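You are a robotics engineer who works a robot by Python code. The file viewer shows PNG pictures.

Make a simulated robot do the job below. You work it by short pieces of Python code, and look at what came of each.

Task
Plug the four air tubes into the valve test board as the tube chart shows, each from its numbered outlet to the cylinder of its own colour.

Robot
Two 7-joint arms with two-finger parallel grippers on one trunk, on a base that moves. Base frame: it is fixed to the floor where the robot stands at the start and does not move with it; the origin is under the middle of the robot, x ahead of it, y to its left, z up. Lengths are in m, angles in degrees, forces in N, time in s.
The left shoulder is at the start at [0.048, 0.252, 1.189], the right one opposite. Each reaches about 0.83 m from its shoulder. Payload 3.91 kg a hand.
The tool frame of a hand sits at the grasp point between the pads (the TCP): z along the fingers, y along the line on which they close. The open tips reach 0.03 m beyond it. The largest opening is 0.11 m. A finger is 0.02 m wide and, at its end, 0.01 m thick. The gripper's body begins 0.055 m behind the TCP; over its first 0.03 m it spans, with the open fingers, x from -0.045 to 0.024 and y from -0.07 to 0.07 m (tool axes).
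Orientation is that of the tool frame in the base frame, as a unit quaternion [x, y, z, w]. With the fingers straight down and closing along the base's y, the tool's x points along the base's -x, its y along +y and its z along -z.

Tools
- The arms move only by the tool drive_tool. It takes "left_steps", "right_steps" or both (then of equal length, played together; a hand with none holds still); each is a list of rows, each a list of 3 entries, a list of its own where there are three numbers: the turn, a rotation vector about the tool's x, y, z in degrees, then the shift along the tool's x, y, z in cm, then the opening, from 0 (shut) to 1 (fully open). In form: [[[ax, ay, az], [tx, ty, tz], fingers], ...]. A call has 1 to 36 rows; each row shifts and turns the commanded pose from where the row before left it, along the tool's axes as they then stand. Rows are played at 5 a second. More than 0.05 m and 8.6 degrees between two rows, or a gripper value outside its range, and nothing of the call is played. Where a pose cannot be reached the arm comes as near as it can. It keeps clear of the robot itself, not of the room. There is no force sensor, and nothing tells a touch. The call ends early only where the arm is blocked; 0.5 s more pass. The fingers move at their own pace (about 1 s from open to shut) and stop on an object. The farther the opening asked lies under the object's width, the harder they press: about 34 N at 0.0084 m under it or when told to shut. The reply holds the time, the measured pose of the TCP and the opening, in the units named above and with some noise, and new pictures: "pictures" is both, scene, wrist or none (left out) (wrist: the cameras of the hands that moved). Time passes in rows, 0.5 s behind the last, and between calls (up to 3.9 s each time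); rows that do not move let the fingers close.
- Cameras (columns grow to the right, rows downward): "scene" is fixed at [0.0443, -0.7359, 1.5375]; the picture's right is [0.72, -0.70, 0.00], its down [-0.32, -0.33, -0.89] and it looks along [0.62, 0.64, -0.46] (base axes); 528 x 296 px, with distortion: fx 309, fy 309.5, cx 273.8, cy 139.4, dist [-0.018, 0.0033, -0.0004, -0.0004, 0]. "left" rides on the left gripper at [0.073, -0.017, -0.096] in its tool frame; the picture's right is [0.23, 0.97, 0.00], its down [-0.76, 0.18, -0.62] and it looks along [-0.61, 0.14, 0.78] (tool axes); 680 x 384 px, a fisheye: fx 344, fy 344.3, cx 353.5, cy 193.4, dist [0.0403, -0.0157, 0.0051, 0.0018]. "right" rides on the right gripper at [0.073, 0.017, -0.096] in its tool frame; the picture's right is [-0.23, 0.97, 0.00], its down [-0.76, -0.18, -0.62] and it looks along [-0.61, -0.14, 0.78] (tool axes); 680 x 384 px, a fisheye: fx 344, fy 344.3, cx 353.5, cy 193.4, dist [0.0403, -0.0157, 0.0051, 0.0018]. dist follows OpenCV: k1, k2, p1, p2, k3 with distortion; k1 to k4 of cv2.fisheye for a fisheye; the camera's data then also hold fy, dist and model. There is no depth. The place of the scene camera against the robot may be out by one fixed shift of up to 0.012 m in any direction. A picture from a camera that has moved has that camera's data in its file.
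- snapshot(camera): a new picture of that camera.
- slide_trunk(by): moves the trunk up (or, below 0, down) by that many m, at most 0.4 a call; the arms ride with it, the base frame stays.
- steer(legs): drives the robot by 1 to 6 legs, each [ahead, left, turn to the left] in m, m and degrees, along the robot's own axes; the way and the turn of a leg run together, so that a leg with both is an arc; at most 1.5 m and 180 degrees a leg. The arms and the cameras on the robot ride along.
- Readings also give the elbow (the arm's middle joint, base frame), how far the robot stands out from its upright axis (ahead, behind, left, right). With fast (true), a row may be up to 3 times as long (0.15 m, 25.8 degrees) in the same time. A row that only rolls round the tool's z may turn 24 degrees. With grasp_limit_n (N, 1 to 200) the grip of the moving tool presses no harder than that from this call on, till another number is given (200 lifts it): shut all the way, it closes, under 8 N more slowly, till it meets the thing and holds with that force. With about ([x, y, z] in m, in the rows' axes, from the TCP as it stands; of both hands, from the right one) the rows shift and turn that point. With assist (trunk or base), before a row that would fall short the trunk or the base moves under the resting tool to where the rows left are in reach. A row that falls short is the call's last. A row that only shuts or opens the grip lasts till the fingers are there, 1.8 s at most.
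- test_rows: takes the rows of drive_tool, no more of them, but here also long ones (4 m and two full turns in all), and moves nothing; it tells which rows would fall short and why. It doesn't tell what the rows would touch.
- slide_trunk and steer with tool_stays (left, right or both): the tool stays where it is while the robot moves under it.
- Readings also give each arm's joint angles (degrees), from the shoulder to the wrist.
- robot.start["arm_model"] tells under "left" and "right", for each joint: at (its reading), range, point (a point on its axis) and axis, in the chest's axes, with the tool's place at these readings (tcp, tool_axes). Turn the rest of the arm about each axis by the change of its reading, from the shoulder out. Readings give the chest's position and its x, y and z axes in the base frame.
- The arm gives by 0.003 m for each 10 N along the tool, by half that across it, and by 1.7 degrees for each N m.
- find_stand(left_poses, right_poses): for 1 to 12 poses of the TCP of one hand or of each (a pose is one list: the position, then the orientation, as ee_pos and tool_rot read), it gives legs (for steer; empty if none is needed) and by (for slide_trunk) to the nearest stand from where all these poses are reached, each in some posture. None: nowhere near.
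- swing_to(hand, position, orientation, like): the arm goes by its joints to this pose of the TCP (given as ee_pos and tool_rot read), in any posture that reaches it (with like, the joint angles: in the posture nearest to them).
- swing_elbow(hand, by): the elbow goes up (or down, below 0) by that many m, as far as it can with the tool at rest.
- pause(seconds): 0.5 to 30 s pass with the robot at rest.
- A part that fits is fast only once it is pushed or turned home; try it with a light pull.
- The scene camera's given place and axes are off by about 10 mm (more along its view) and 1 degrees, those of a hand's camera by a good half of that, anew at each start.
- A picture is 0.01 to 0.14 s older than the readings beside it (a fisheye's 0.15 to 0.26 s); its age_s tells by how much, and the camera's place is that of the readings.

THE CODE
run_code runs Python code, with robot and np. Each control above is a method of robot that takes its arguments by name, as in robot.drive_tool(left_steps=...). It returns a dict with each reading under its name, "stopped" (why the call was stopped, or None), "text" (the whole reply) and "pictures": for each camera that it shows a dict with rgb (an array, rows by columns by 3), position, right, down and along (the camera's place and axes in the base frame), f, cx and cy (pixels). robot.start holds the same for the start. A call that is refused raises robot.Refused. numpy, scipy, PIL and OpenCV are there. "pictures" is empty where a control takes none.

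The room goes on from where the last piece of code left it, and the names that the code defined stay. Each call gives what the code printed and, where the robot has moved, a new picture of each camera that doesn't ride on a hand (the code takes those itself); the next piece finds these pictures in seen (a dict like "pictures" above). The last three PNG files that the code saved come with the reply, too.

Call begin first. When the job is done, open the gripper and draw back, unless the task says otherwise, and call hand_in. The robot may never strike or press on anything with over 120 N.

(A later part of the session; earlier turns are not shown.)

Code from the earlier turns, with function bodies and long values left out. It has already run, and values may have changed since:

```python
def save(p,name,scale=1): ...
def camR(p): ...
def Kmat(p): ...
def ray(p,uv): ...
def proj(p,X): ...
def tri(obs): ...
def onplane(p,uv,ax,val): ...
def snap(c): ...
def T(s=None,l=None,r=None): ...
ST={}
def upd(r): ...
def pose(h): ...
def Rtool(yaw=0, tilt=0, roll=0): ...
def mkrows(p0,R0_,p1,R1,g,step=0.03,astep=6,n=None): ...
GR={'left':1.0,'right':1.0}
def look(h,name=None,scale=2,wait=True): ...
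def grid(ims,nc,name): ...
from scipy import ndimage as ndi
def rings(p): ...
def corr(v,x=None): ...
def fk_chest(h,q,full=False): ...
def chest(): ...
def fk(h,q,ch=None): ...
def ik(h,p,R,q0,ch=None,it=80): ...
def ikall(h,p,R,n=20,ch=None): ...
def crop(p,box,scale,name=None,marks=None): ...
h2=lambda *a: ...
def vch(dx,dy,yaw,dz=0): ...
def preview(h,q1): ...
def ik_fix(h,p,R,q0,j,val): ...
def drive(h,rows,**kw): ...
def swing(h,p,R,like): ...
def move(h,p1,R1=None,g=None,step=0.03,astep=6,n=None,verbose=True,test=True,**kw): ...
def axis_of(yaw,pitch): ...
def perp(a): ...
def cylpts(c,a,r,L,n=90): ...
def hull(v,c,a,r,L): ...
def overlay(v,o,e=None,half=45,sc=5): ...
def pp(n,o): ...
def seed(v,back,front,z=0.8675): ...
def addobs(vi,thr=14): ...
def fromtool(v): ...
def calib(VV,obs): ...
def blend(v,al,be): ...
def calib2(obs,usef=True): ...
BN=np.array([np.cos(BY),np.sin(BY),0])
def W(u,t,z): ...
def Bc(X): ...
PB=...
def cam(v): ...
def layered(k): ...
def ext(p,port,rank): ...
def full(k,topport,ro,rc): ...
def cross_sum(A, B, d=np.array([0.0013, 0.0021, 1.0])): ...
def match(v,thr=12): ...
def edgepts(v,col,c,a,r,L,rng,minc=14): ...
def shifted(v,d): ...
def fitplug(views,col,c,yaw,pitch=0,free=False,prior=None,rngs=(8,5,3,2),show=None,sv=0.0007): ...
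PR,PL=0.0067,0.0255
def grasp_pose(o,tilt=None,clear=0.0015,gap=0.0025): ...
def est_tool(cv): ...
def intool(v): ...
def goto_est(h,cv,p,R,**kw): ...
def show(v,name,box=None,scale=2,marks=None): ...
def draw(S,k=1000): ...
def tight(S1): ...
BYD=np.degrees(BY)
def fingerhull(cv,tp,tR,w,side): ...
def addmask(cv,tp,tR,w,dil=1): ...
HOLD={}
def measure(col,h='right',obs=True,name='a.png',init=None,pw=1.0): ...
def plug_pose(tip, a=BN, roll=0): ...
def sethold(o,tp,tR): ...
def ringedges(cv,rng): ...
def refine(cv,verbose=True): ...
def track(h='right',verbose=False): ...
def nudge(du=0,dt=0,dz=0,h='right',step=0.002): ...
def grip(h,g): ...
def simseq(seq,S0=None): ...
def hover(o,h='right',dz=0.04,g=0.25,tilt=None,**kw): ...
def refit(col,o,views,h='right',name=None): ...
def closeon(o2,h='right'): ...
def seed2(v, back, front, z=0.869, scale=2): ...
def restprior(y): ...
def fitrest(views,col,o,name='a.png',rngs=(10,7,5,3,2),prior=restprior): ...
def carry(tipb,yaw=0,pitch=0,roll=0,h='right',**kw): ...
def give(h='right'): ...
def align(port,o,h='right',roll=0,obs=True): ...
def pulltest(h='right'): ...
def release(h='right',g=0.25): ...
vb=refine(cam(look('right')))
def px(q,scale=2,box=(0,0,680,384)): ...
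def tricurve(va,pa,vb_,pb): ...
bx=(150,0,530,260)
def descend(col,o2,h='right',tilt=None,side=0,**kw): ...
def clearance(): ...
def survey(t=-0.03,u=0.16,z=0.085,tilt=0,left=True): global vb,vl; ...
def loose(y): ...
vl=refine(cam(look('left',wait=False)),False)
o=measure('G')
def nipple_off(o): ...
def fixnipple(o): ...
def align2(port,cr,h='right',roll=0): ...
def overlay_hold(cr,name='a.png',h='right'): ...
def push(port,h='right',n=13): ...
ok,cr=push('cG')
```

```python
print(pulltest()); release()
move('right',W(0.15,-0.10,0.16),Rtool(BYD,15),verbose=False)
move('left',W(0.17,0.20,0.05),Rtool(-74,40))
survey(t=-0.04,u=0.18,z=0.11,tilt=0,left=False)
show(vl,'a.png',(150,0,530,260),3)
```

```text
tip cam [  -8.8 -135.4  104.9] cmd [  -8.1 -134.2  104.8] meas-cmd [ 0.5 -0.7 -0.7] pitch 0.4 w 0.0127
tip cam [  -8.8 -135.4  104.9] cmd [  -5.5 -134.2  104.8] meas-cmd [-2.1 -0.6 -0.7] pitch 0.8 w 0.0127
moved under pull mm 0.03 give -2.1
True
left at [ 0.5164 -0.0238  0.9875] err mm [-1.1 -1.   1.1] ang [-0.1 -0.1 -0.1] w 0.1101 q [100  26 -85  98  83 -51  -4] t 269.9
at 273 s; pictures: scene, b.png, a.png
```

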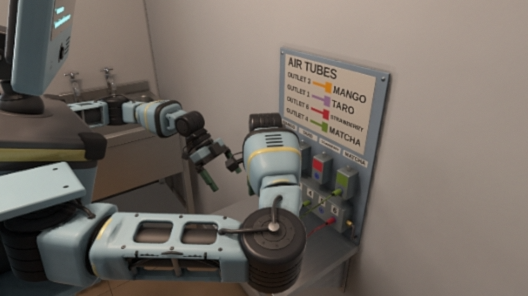

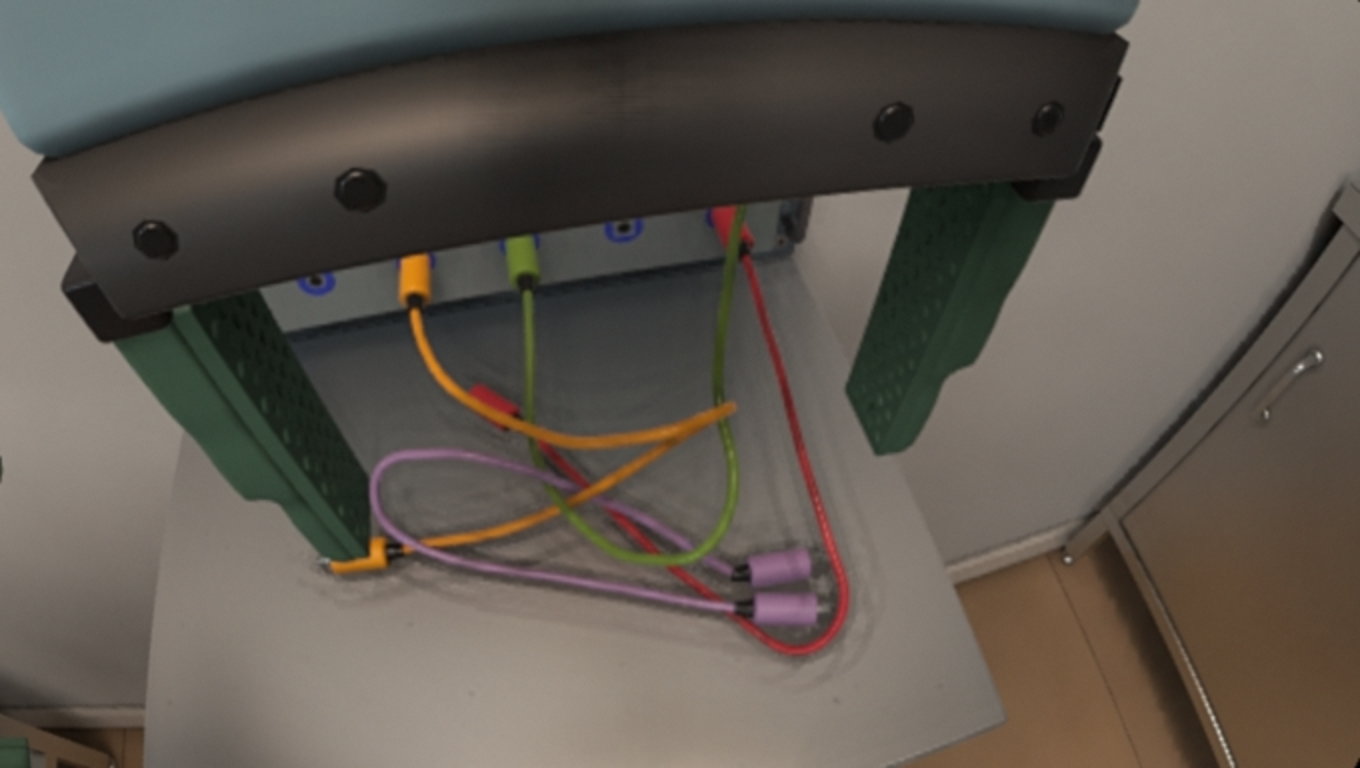

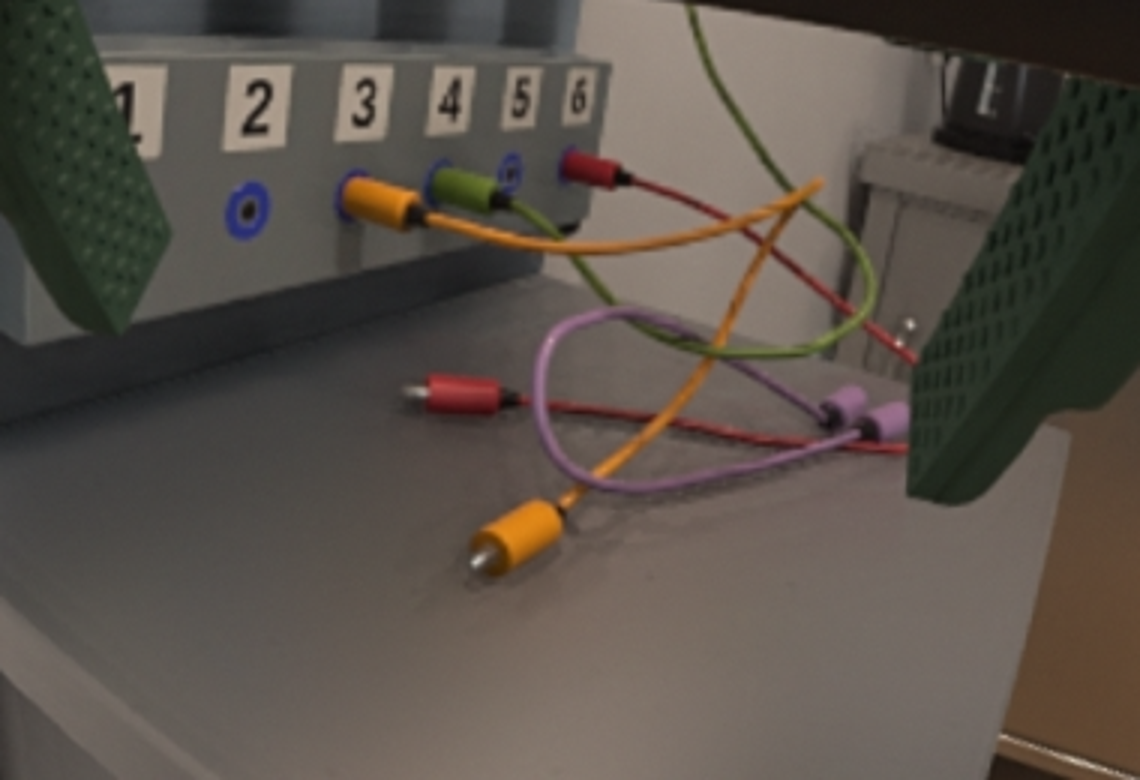

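```python
pa=[(520,468),(480,457),(440,453),(405,456),(382,468),(374,492),(385,525),(420,548),(470,565),(560,581)]
pb=[(720,340),(680,322),(625,311),(575,320),(548,345),(539,385),(545,435),(570,470),(610,488),(680,485),(770,463),(860,434)]
PC=tricurve(vb,[px(q) for q in pa],vl,[px(q,3,bx) for q in pb]); print(PC.round(3))
print('green',tricurve(vb,[px(q) for q in [(530,360),(535,450),(560,505),(610,550),(660,561),(715,540),(733,480),(718,400)]],vl,[px(q,3,bx) for q in [(515,207),(560,240),(610,297),(660,333),(730,353),(810,348),(860,320),(872,270),(845,230),(790,187),(745,135),(705,60)]]).round(3))
print('orange',tricurve(vb,[px(q) for q in [(440,375),(490,413),(590,443),(670,432),(733,407)]],vl,[px(q,3,bx) for q in [(430,220),(520,243),(600,249),(700,236),(780,205),(822,182)]]).round(3))
print('orangeB',tricurve(vb,[px(q) for q in [(420,546),(480,535),(560,510),(620,475),(670,447)]],vl,[px(q,3,bx) for q in [(570,500),(630,445),(690,390),(725,330),(765,250),(805,200)]]).round(3))
```

```text
[[ 0.108 -0.011 -0.022]
 [ 0.077  0.009 -0.055]
 [ 0.098  0.019 -0.017]
 [ 0.097  0.033 -0.016]
 [ 0.096  0.045 -0.023]
 [ 0.1    0.052 -0.033]
 [ 0.133  0.038 -0.005]
 [ 0.116  0.04  -0.06 ]
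 [ 0.125  0.02  -0.066]
 [ 0.137 -0.018 -0.071]]
green [[ 0.115 -0.024  0.048]
 [ 0.097 -0.018 -0.027]
 [ 0.122 -0.024 -0.031]
 [ 0.147 -0.04  -0.028]
 [ 0.164 -0.054 -0.006]
 [ 0.16  -0.075 -0.008]
 [ 0.147 -0.083  0.007]
 [ 0.121 -0.084  0.019]]
orange [[ 0.071  0.014 -0.001]
 [ 0.098 -0.005  0.003]
 [ 0.129 -0.038  0.018]
 [ 0.134 -0.064  0.024]
 [ 0.125 -0.089  0.018]]
orangeB [[ 0.111  0.042 -0.066]
 [ 0.121  0.011 -0.047]
 [ 0.12  -0.024 -0.039]
 [ 0.12  -0.049 -0.021]
 [ 0.118 -0.069 -0.01 ]]
at 273 s; pictures: none, as the robot has not moved
```

```python
move('left',W(0.19,0.33,0.07),Rtool(-76,42))
grip('right',0.27)
move('right',W(0.13,0.0,0.11),Rtool(40,10))
tR=Rtool(BYD+90,8); 
move('right',W(0.099,0.038,0.04),tR,step=0.015)
v=refine(cam(look('right')),False); vl=refine(cam(look('left',wait=False)),False)
tp,tRr=est_tool(v)
mk=[W(*PC[i]) for i in (0,2,3,4,5,7,8)]
show(v,'b.png',marks=proj(v,mk)); show(vl,'a.png',(200,20,480,220),4,marks=proj(vl,mk))
```

```text
left at [0.5124 0.109  1.0054] err mm [ 0.1  0.3 -1. ] ang [-0.3 -0.3  0.2] w 0.1101 q [ 98  47 -80 106  97 -53 -24] t 274.2
right at [ 0.538 -0.226  1.046] err mm [ 3.2 -0.  -0.4] ang [-0.2  0.  -0.1] w 0.03 q [104  45 -73  98  84 -93  12] t 277.1
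right at [ 0.5711 -0.1929  0.9766] err mm [ 1.2 -1.2  0.2] ang [ 0.1  0.1 -0.1] w 0.03 q [100  35 -77  82  85 -89 -37] t 279.1
at 280 s; pictures: scene, b.png, a.png
```

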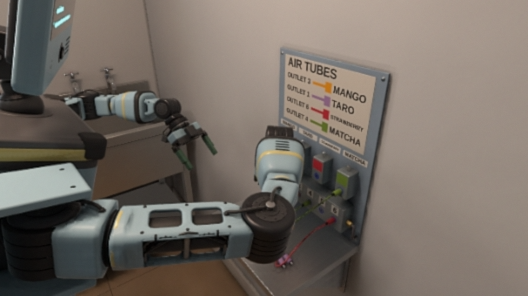

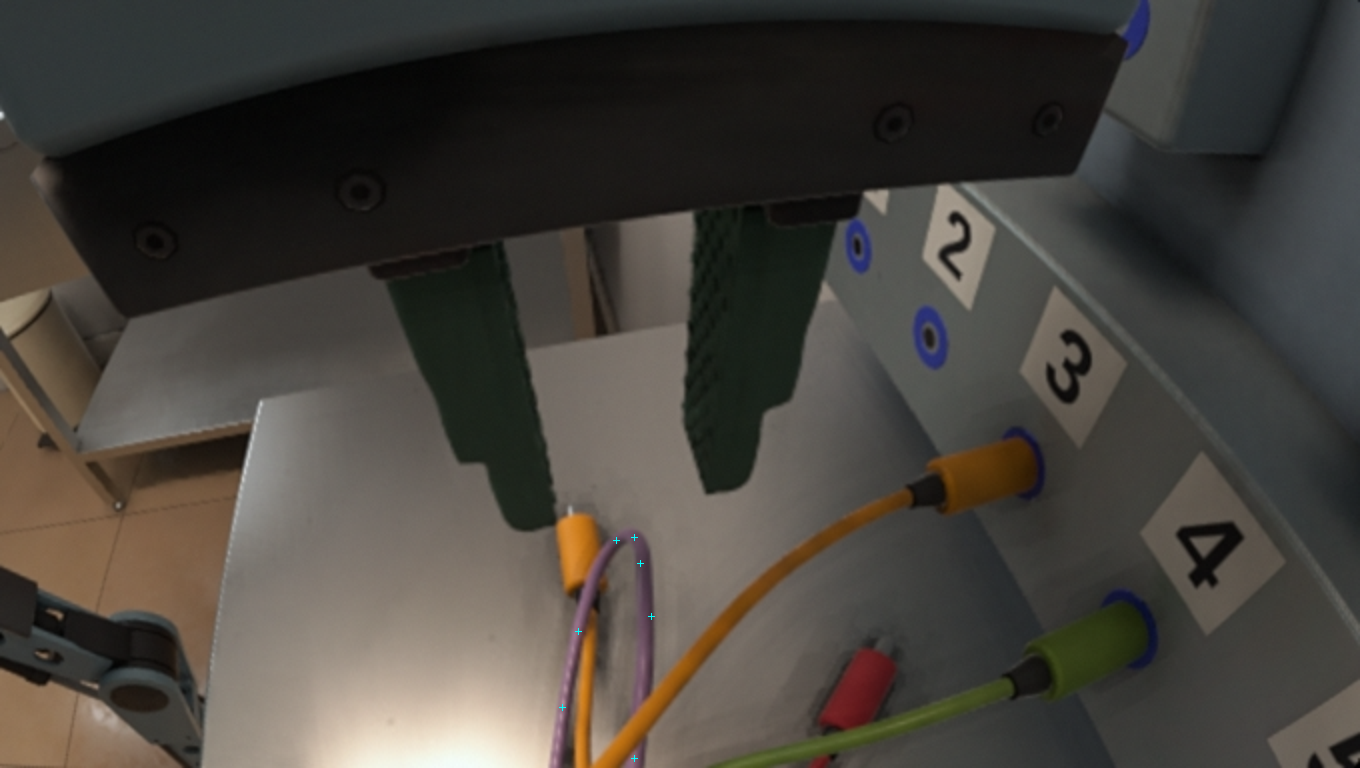

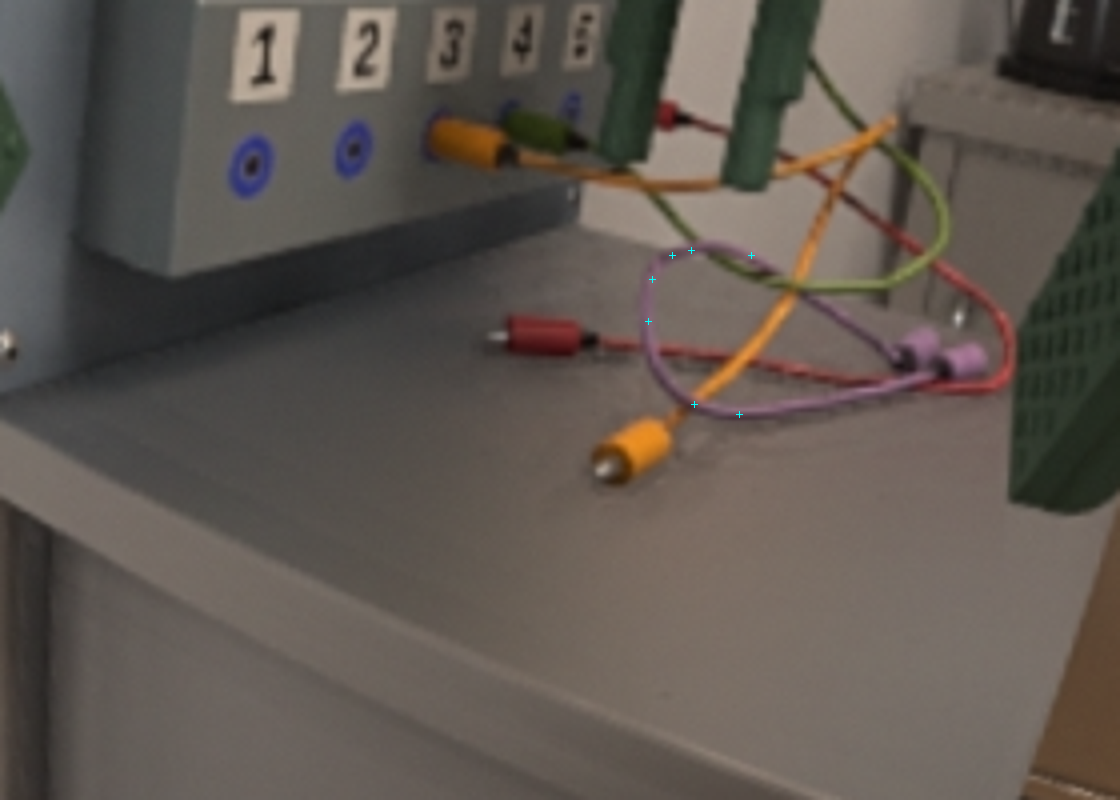

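```python
move('right',W(0.099,0.040,-0.006),tR,step=0.012)
GR['right']=0; drive('right',[[[0,0,0],[0,0,0],0]],grasp_limit_n=12); upd(robot.pause(seconds=0.5)); print(ST['right_width'])
def watch(box=(200,20,480,220),sc=3):
    vl=cam(look('left')); return show(vl,None,box,sc)
ims=[watch()]
move('right',W(0.11,0.07,-0.002),tR,step=0.008); ims.append(watch())
move('right',W(0.12,0.10,0.0),tR,step=0.008); ims.append(watch())
grid(ims,2,'a.png')
```

```text
right at [ 0.5707 -0.1912  0.9306] err mm [ 0.6 -1.5  0.2] ang [ 0.1 -0.  -0.2] w 0.03 q [ 97  34 -79  81  83 -84 -38] t 281.0
0.0034
right at [ 0.5644 -0.1588  0.9342] err mm [ 1.9 -0.1 -0.2] ang [ 0.1 -0.2 -0.2] w 0.0034 q [ 97  32 -79  83  82 -85 -34] t 285.4
right at [ 0.5563 -0.1279  0.9354] err mm [ 0.3 -0.2 -1. ] ang [ 0.1 -0.2 -0.2] w 0.0034 q [ 97  28 -79  83  81 -85 -30] t 287.2
at 288 s; pictures: scene, a.png
```

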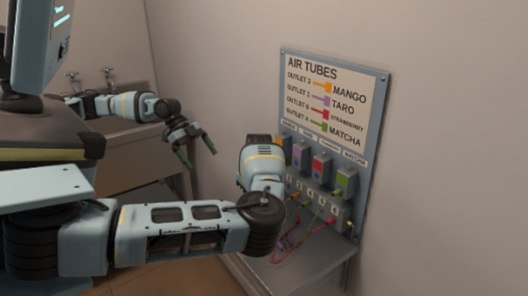

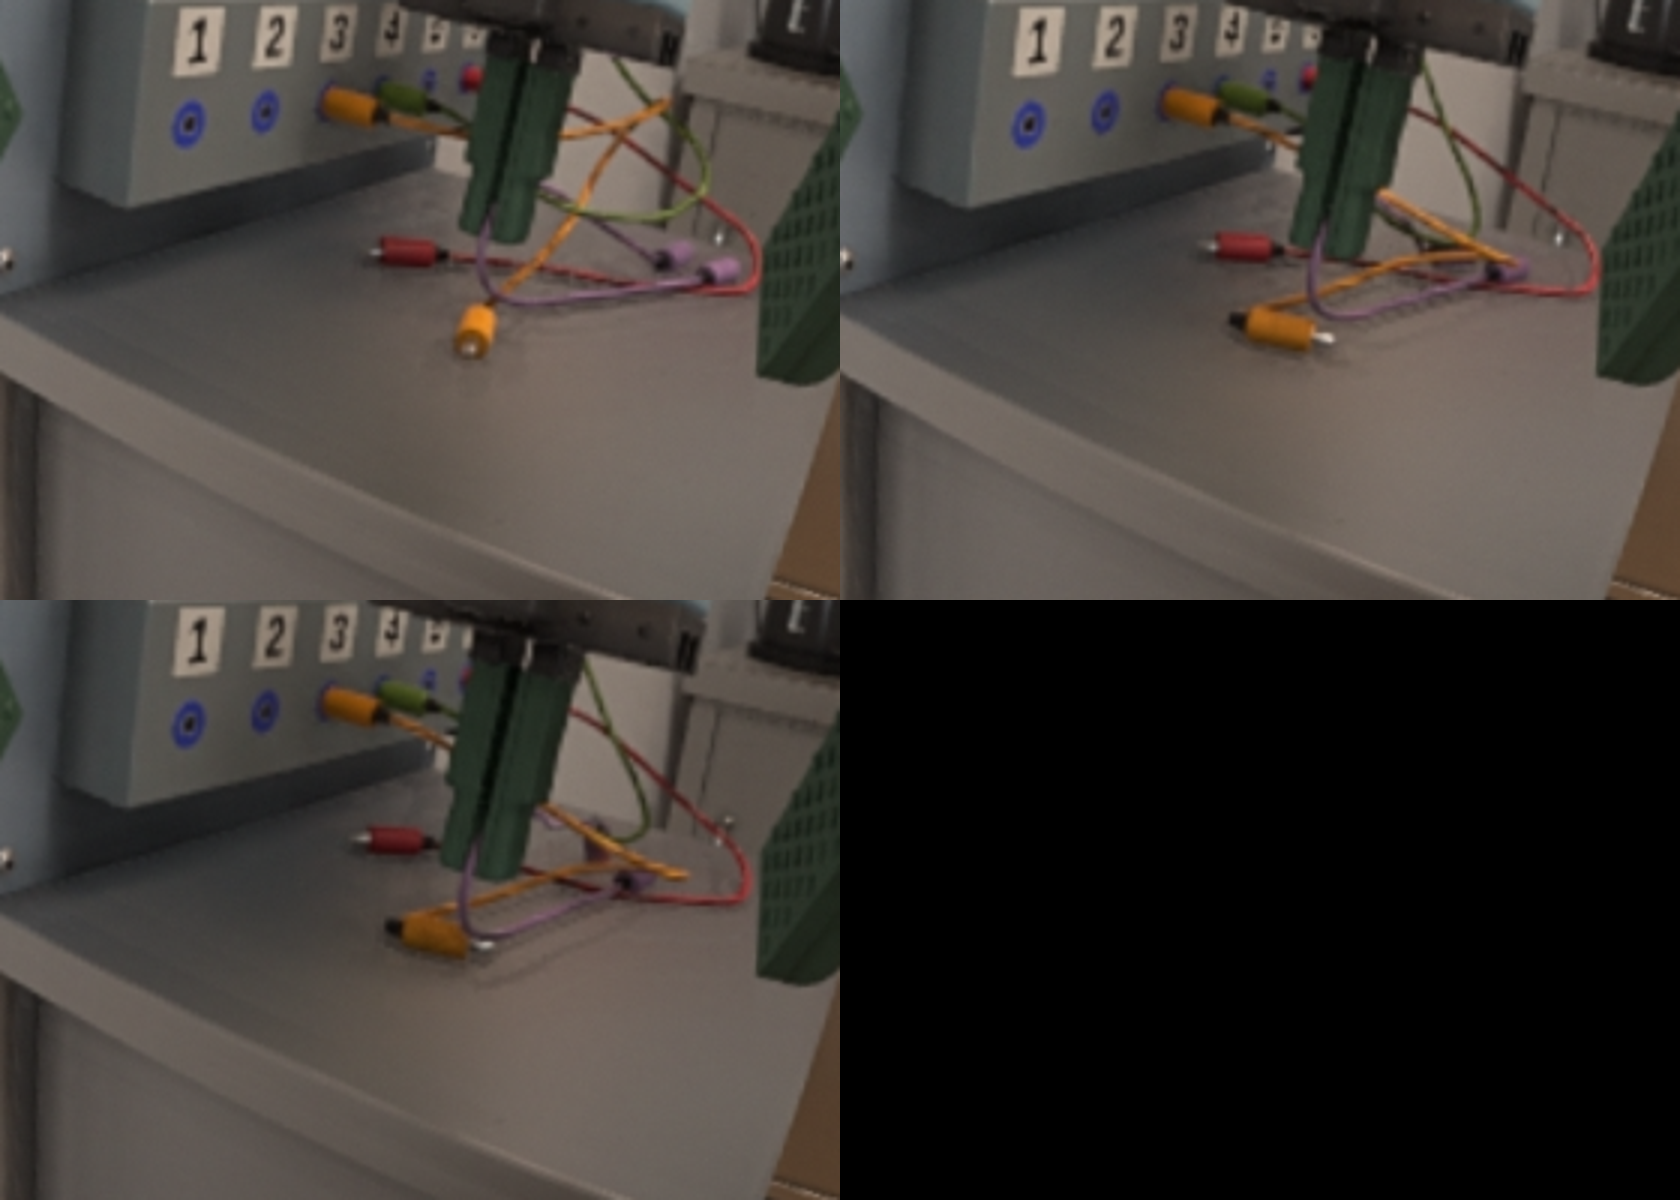

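```python
move('left',W(0.24,0.34,0.07),Rtool(-66,42))
ims=[]
for u,t,z in [(0.13,0.13,0.008),(0.145,0.16,0.018)]:
    move('right',W(u,t,z),tR,step=0.008); ims.append(watch()); 
grid(ims,2,'a.png'); crop(snap('scene'),(200,160,370,296),6,'b.png');
```

```text
left at [0.4628 0.1262 1.0045] err mm [-0.9  2.  -1.9] ang [ 0.  -0.1 -0.2] w 0.1101 q [ 99  56 -83 122  83 -49  -1] t 288.9
right at [ 0.5498 -0.0976  0.9434] err mm [ 0.4 -0.8 -1. ] ang [ 0.1 -0.2 -0.2] w 0.0034 q [ 98  25 -80  84  81 -86 -26] t 290.4
right at [ 0.538  -0.0654  0.953 ] err mm [ 0.1 -0.1 -1.4] ang [ 0.1 -0.2 -0.2] w 0.0034 q [ 99  22 -80  85  81 -87 -22] t 292.8
at 293 s; pictures: scene, a.png, b.png
```

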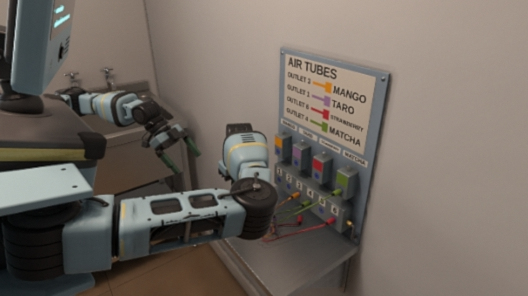

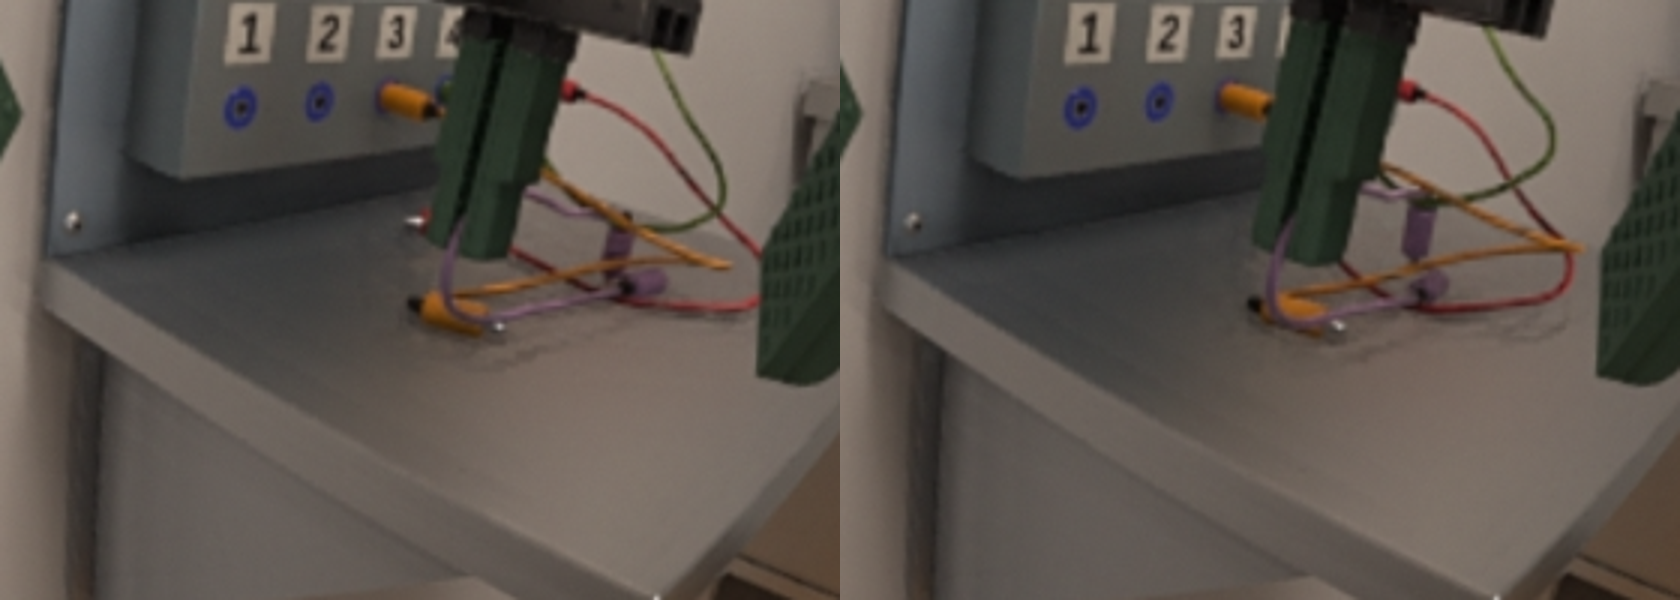

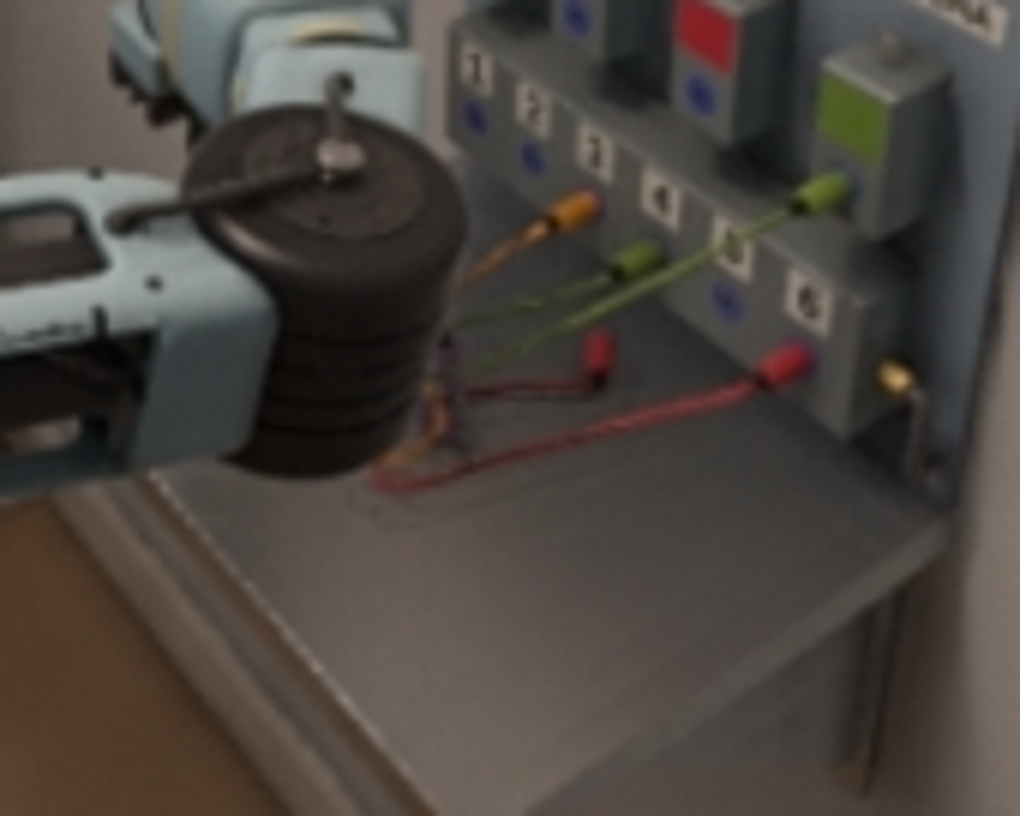

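```python
ims=[]
for u,t,z in [(0.15,0.15,0.06),(0.155,0.135,0.10)]:
    move('right',W(u,t,z),tR,step=0.008); ims.append(watch((180,40,480,260),3)); 
grid(ims,2,'a.png'); crop(snap('scene'),(200,160,370,296),6,'b.png');
```

```text
right at [ 0.532  -0.0743  0.996 ] err mm [ 0.2  0.4 -0.4] ang [ 0.1 -0.2 -0.2] w 0.0034 q [102  24 -77  88  84 -91 -21] t 294.8
right at [ 0.5256 -0.089   1.0356] err mm [ 0.5  0.  -0.8] ang [ 0.   0.1 -0.3] w 0.0034 q [105  26 -76  90  87 -94 -20] t 297.1
at 298 s; pictures: scene, a.png, b.png
```

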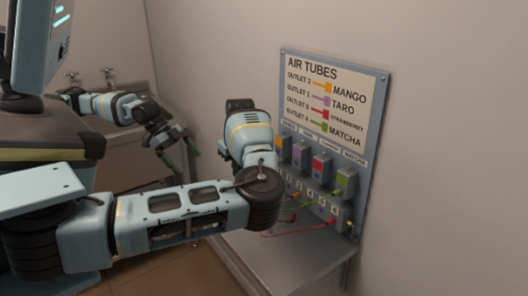

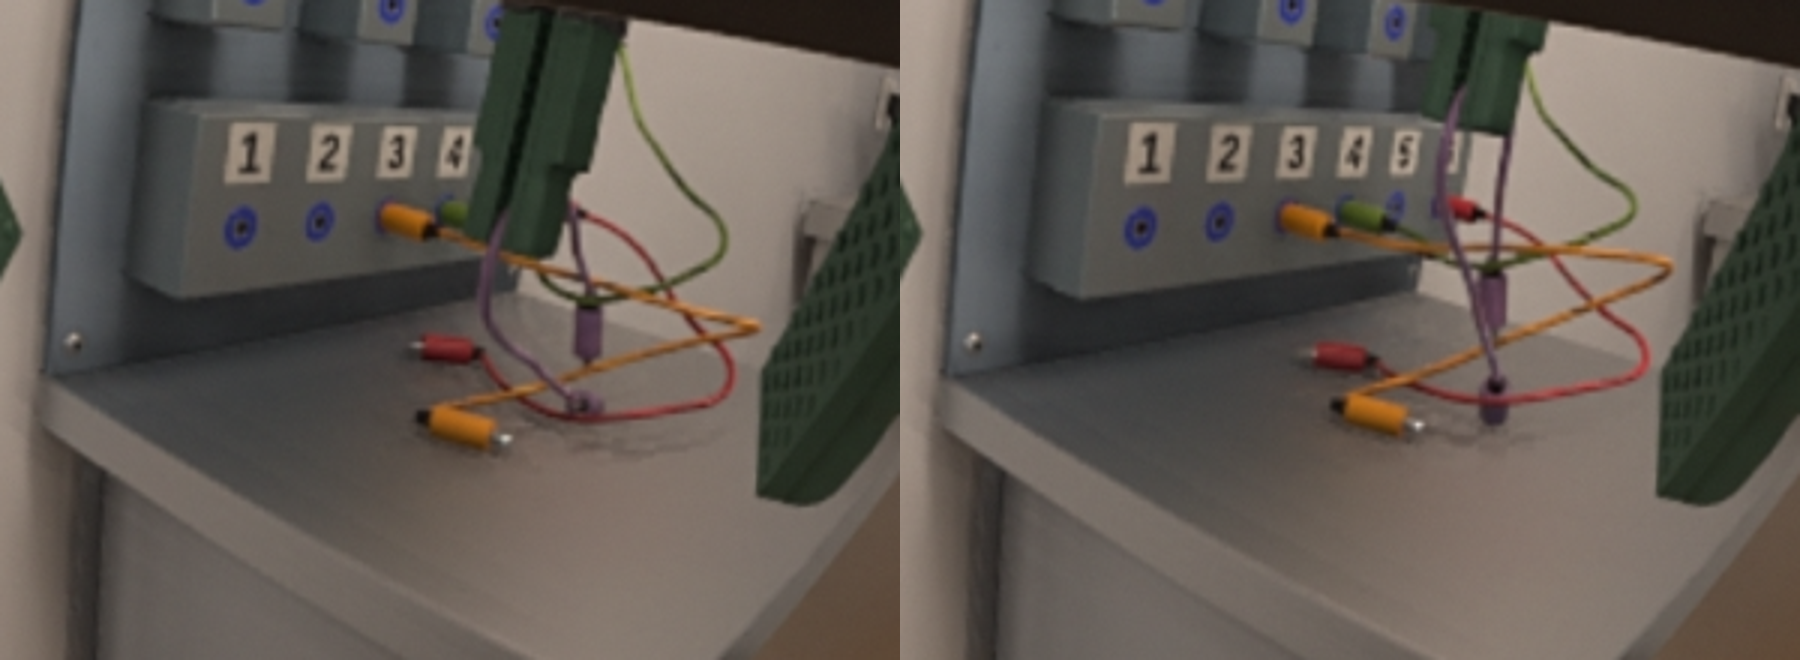

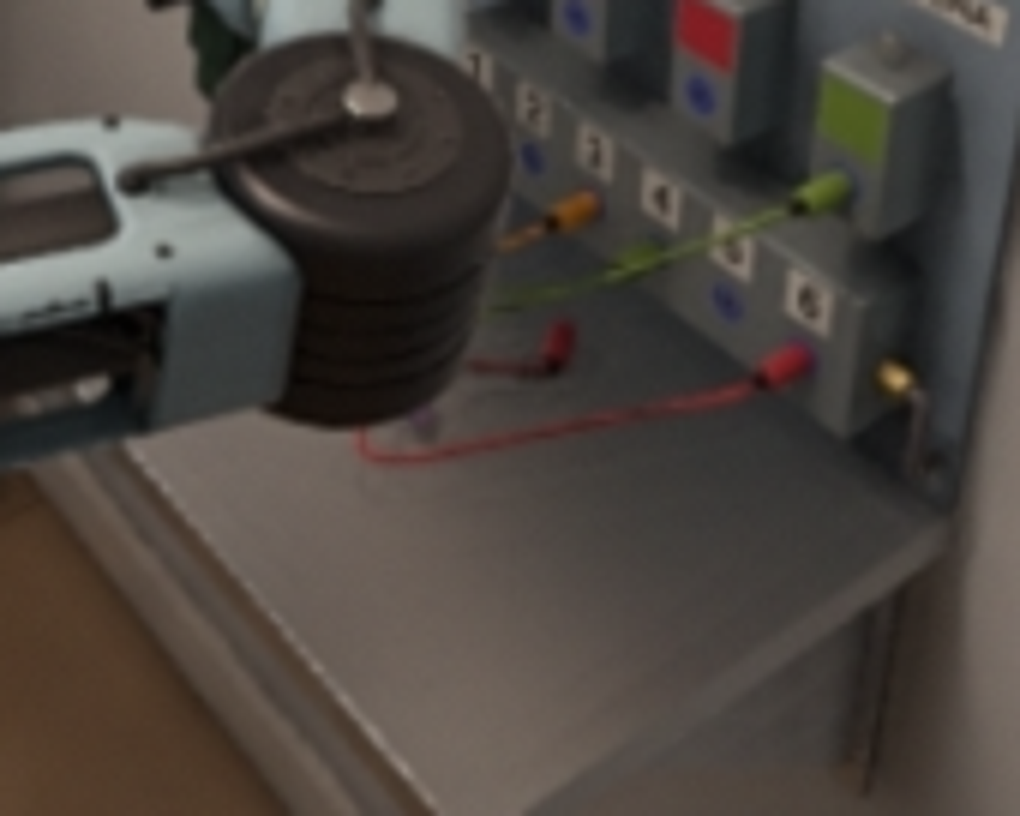

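```python
ims=[]
for u,t,z in [(0.15,0.06,0.125),(0.145,-0.01,0.135)]:
    move('right',W(u,t,z),tR,step=0.008); ims.append(watch((180,40,480,260),3)); 
grid(ims,2,'a.png'); crop(snap('scene'),(200,160,370,296),6,'b.png');
```

```text
right at [ 0.5234 -0.1653  1.0591] err mm [ 1.7 -1.2 -2.3] ang [ 0.1 -0.  -0.2] w 0.0034 q [106  36 -74  94  91 -96 -26] t 304.6
right at [ 0.5196 -0.2346  1.0692] err mm [ 0.8 -0.4 -2.2] ang [ 0.1 -0.  -0.2] w 0.0034 q [106  45 -71  96  92 -98 -32] t 307.2
at 308 s; pictures: scene, a.png, b.png
```

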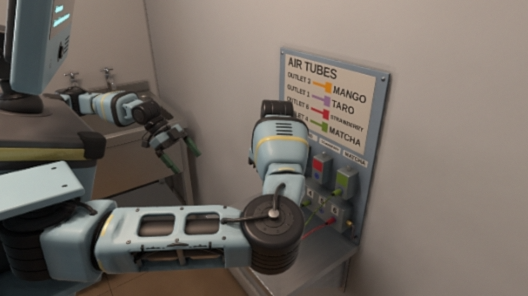

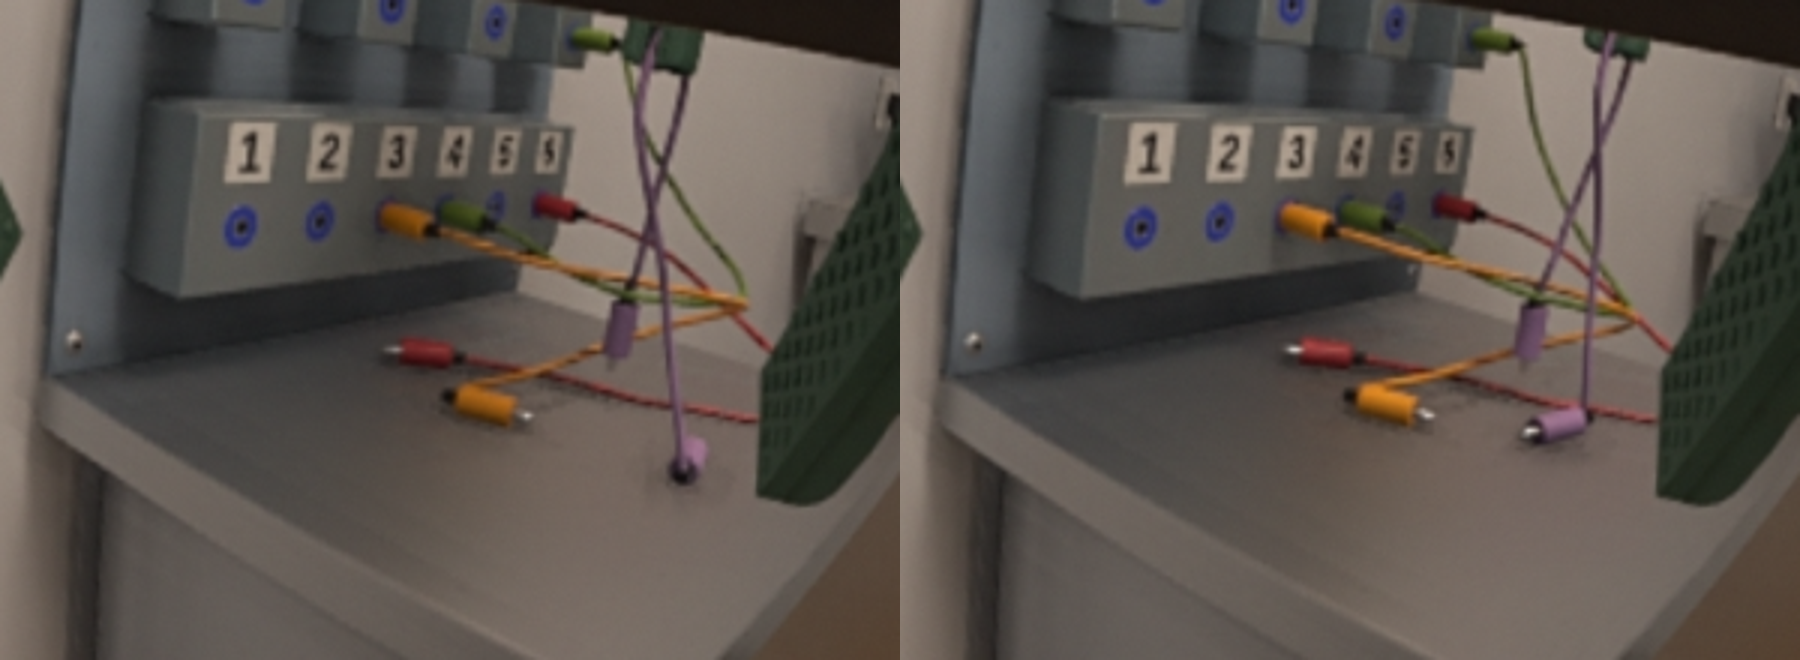

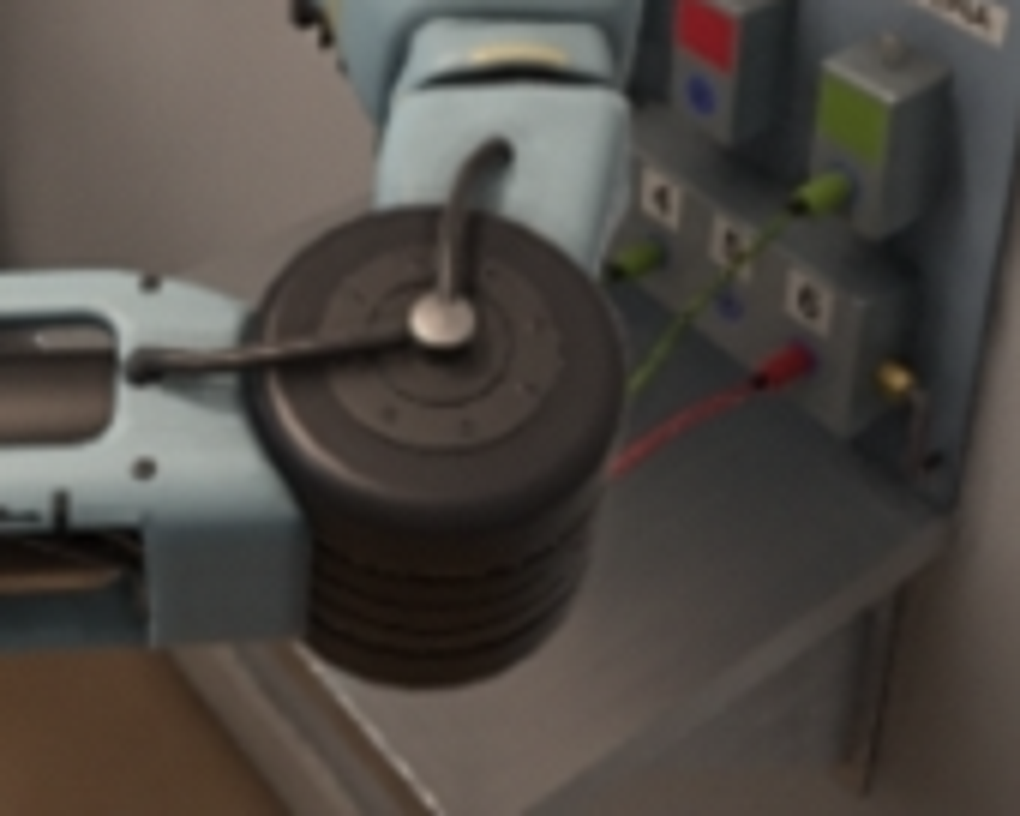

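```python
ims=[]
move('left',W(0.22,0.37,0.08),Rtool(-70,45))
move('right',W(0.17,0.02,0.18),Rtool(BYD+90,0),step=0.01); ims.append(watch((180,40,480,260),3))
move('right',W(0.16,0.13,0.185),Rtool(BYD+130,0),step=0.01,astep=4)
move('right',W(0.145,0.135,0.18),Rtool(BYD+178,0),step=0.01,astep=4); upd(robot.pause(seconds=1)); ims.append(watch((180,40,480,260),3))
grid(ims,2,'a.png'); show(look('right'),'b.png',scale=1)
```

```text
left at [0.4856 0.1531 1.0164] err mm [-1.3  1.3 -0. ] ang [ 0.1 -0.1  0.2] w 0.1101 q [ 98  58 -80 115  96 -48 -18] t 311.3
right at [ 0.4991 -0.2014  1.1155] err mm [ 1.8  0.2 -0.9] ang [ 0.  0. -0.] w 0.0034 q [ 116   39  -78   98   96 -105  -24] t 312.9
right at [ 0.5202 -0.0916  1.1198] err mm [ 0.6  1.8 -1.6] ang [-0.3 -0.2 -0.4] w 0.0034 q [ 121   22  -82   85   98 -102  -59] t 316.3
right at [ 0.5372 -0.09    1.1137] err mm [ 2.1  0.2 -2.7] ang [-0.2  0.2 -0.3] w 0.0034 q [ 119   20  -81   80   95 -103 -110] t 319.3
at 321 s; pictures: scene, a.png, b.png
```

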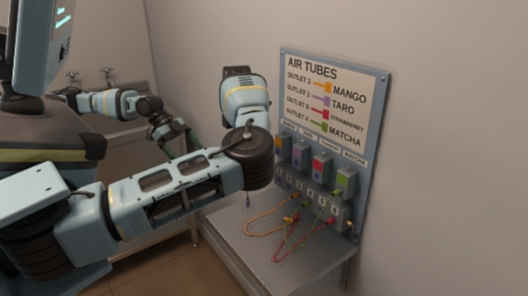

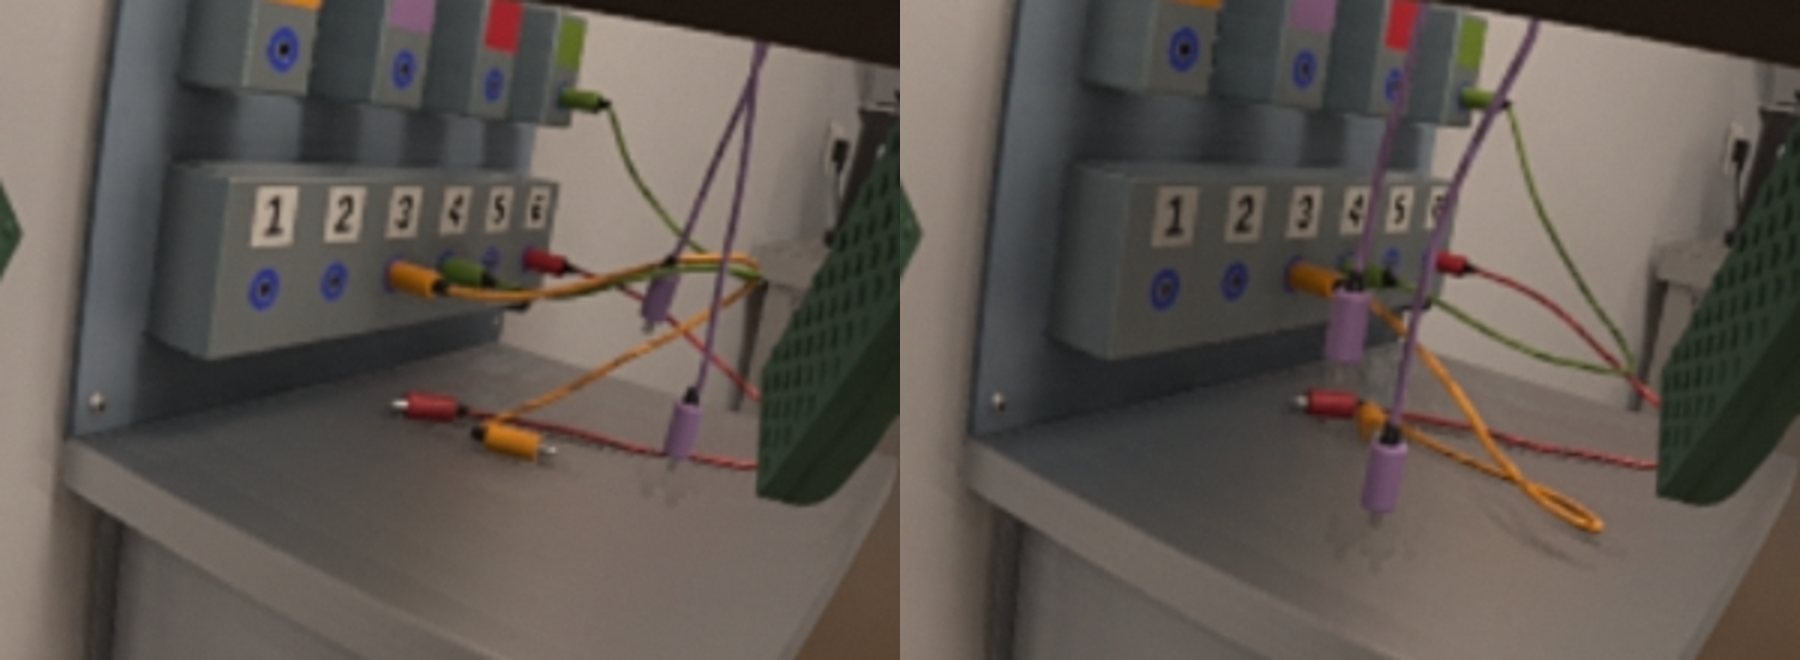

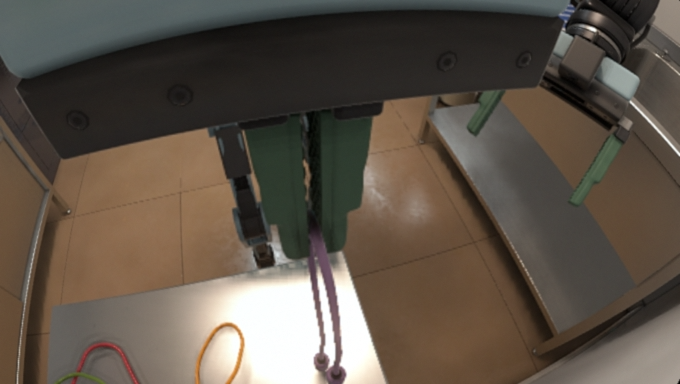

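```python
ims=[]
Y=BYD+178
move('right',W(0.12,0.128,0.172),Rtool(Y,0),step=0.008,verbose=False)
move('right',W(0.14,0.125,0.14),Rtool(Y,0),step=0.008,verbose=False); ims.append(watch((180,40,480,260),3))
move('right',W(0.175,0.105,0.095),Rtool(Y,0),step=0.008,verbose=False)
move('right',W(0.215,0.105,0.045),Rtool(Y,0,-10),step=0.008); ims.append(watch((180,40,480,260),3))
grid(ims,2,'a.png'); show(look('right'),'b.png',scale=1); print(Bc(pose('right')[0]-pose('right')[1][:,2]*0.19))
```

```text
right at [ 0.4636 -0.1111  0.9803] err mm [ 1.5  1.  -1.1] ang [0.  0.  0.1] w 0.0034 q [ 104   36  -84  108   86  -83 -100] t 328.7
[0.2144 0.0737 0.231 ]
at 330 s; pictures: scene, a.png, b.png
```

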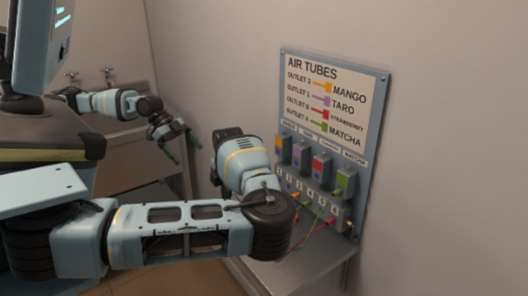

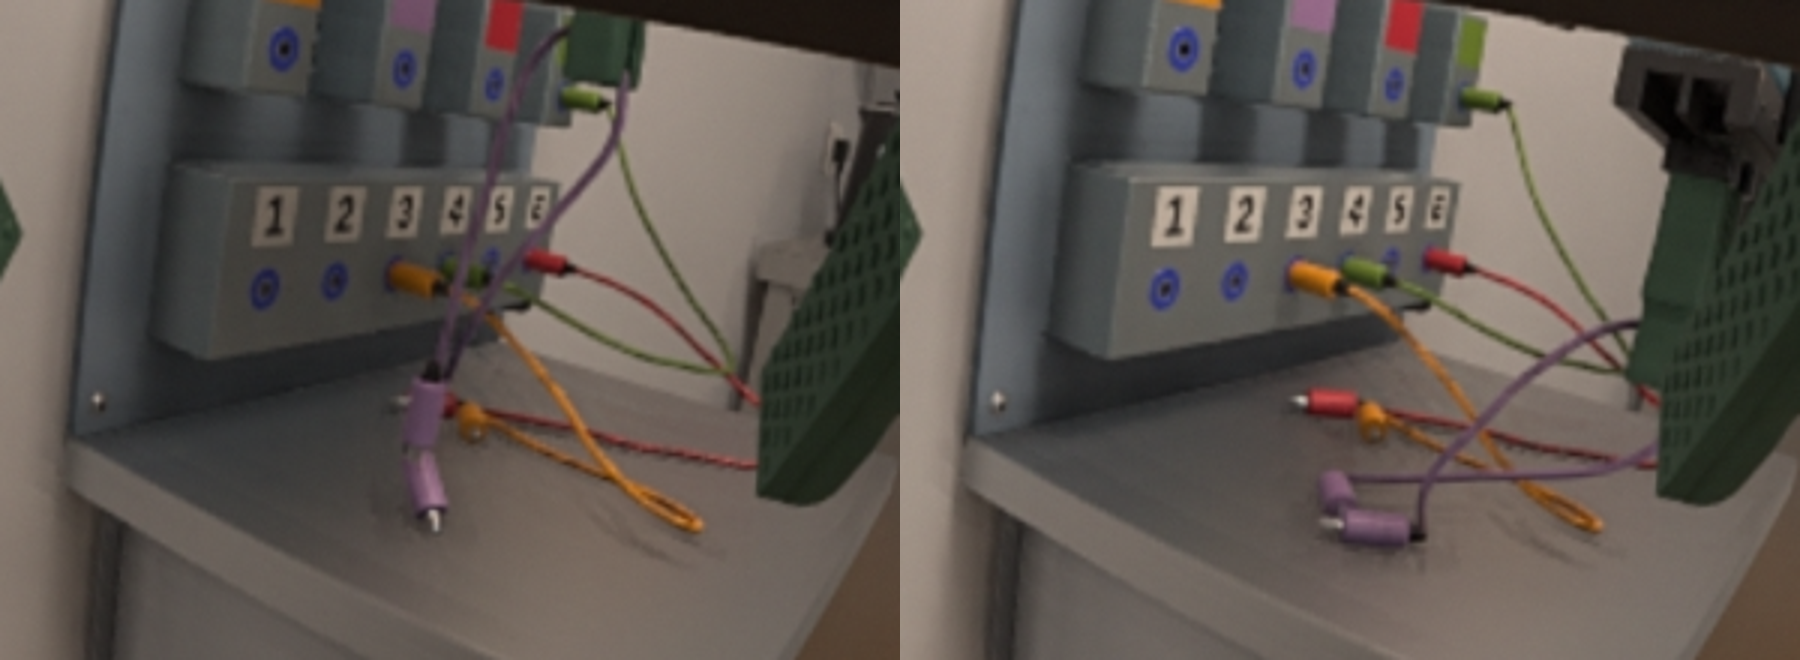

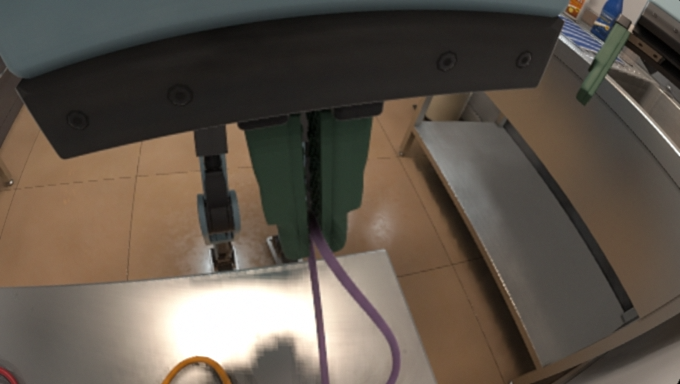

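```python
move('left',W(0.20,0.37,0.10),Rtool(-78,35))
move('right',W(0.25,0.095,0.015),Rtool(Y,0,-20),step=0.008,verbose=False)
move('right',W(0.268,0.085,-0.012),Rtool(Y,0,-30),step=0.008)
vl=cam(look('left')); show(vl,'a.png',(140,20,500,260),3)
```

```text
left at [0.507  0.1499 1.0364] err mm [ 0.2  0.4 -0. ] ang [-0.1  0.3 -0.3] w 0.1101 q [104  50 -80 105 102 -64 -26] t 330.6
right at [ 0.4095 -0.1264  0.9231] err mm [ 2.3 -0.4 -1.3] ang [ 0.1  0.1 -0.3] w 0.0034 q [  88   52  -82  122   80  -60 -104] t 333.6
at 334 s; pictures: scene, a.png
```

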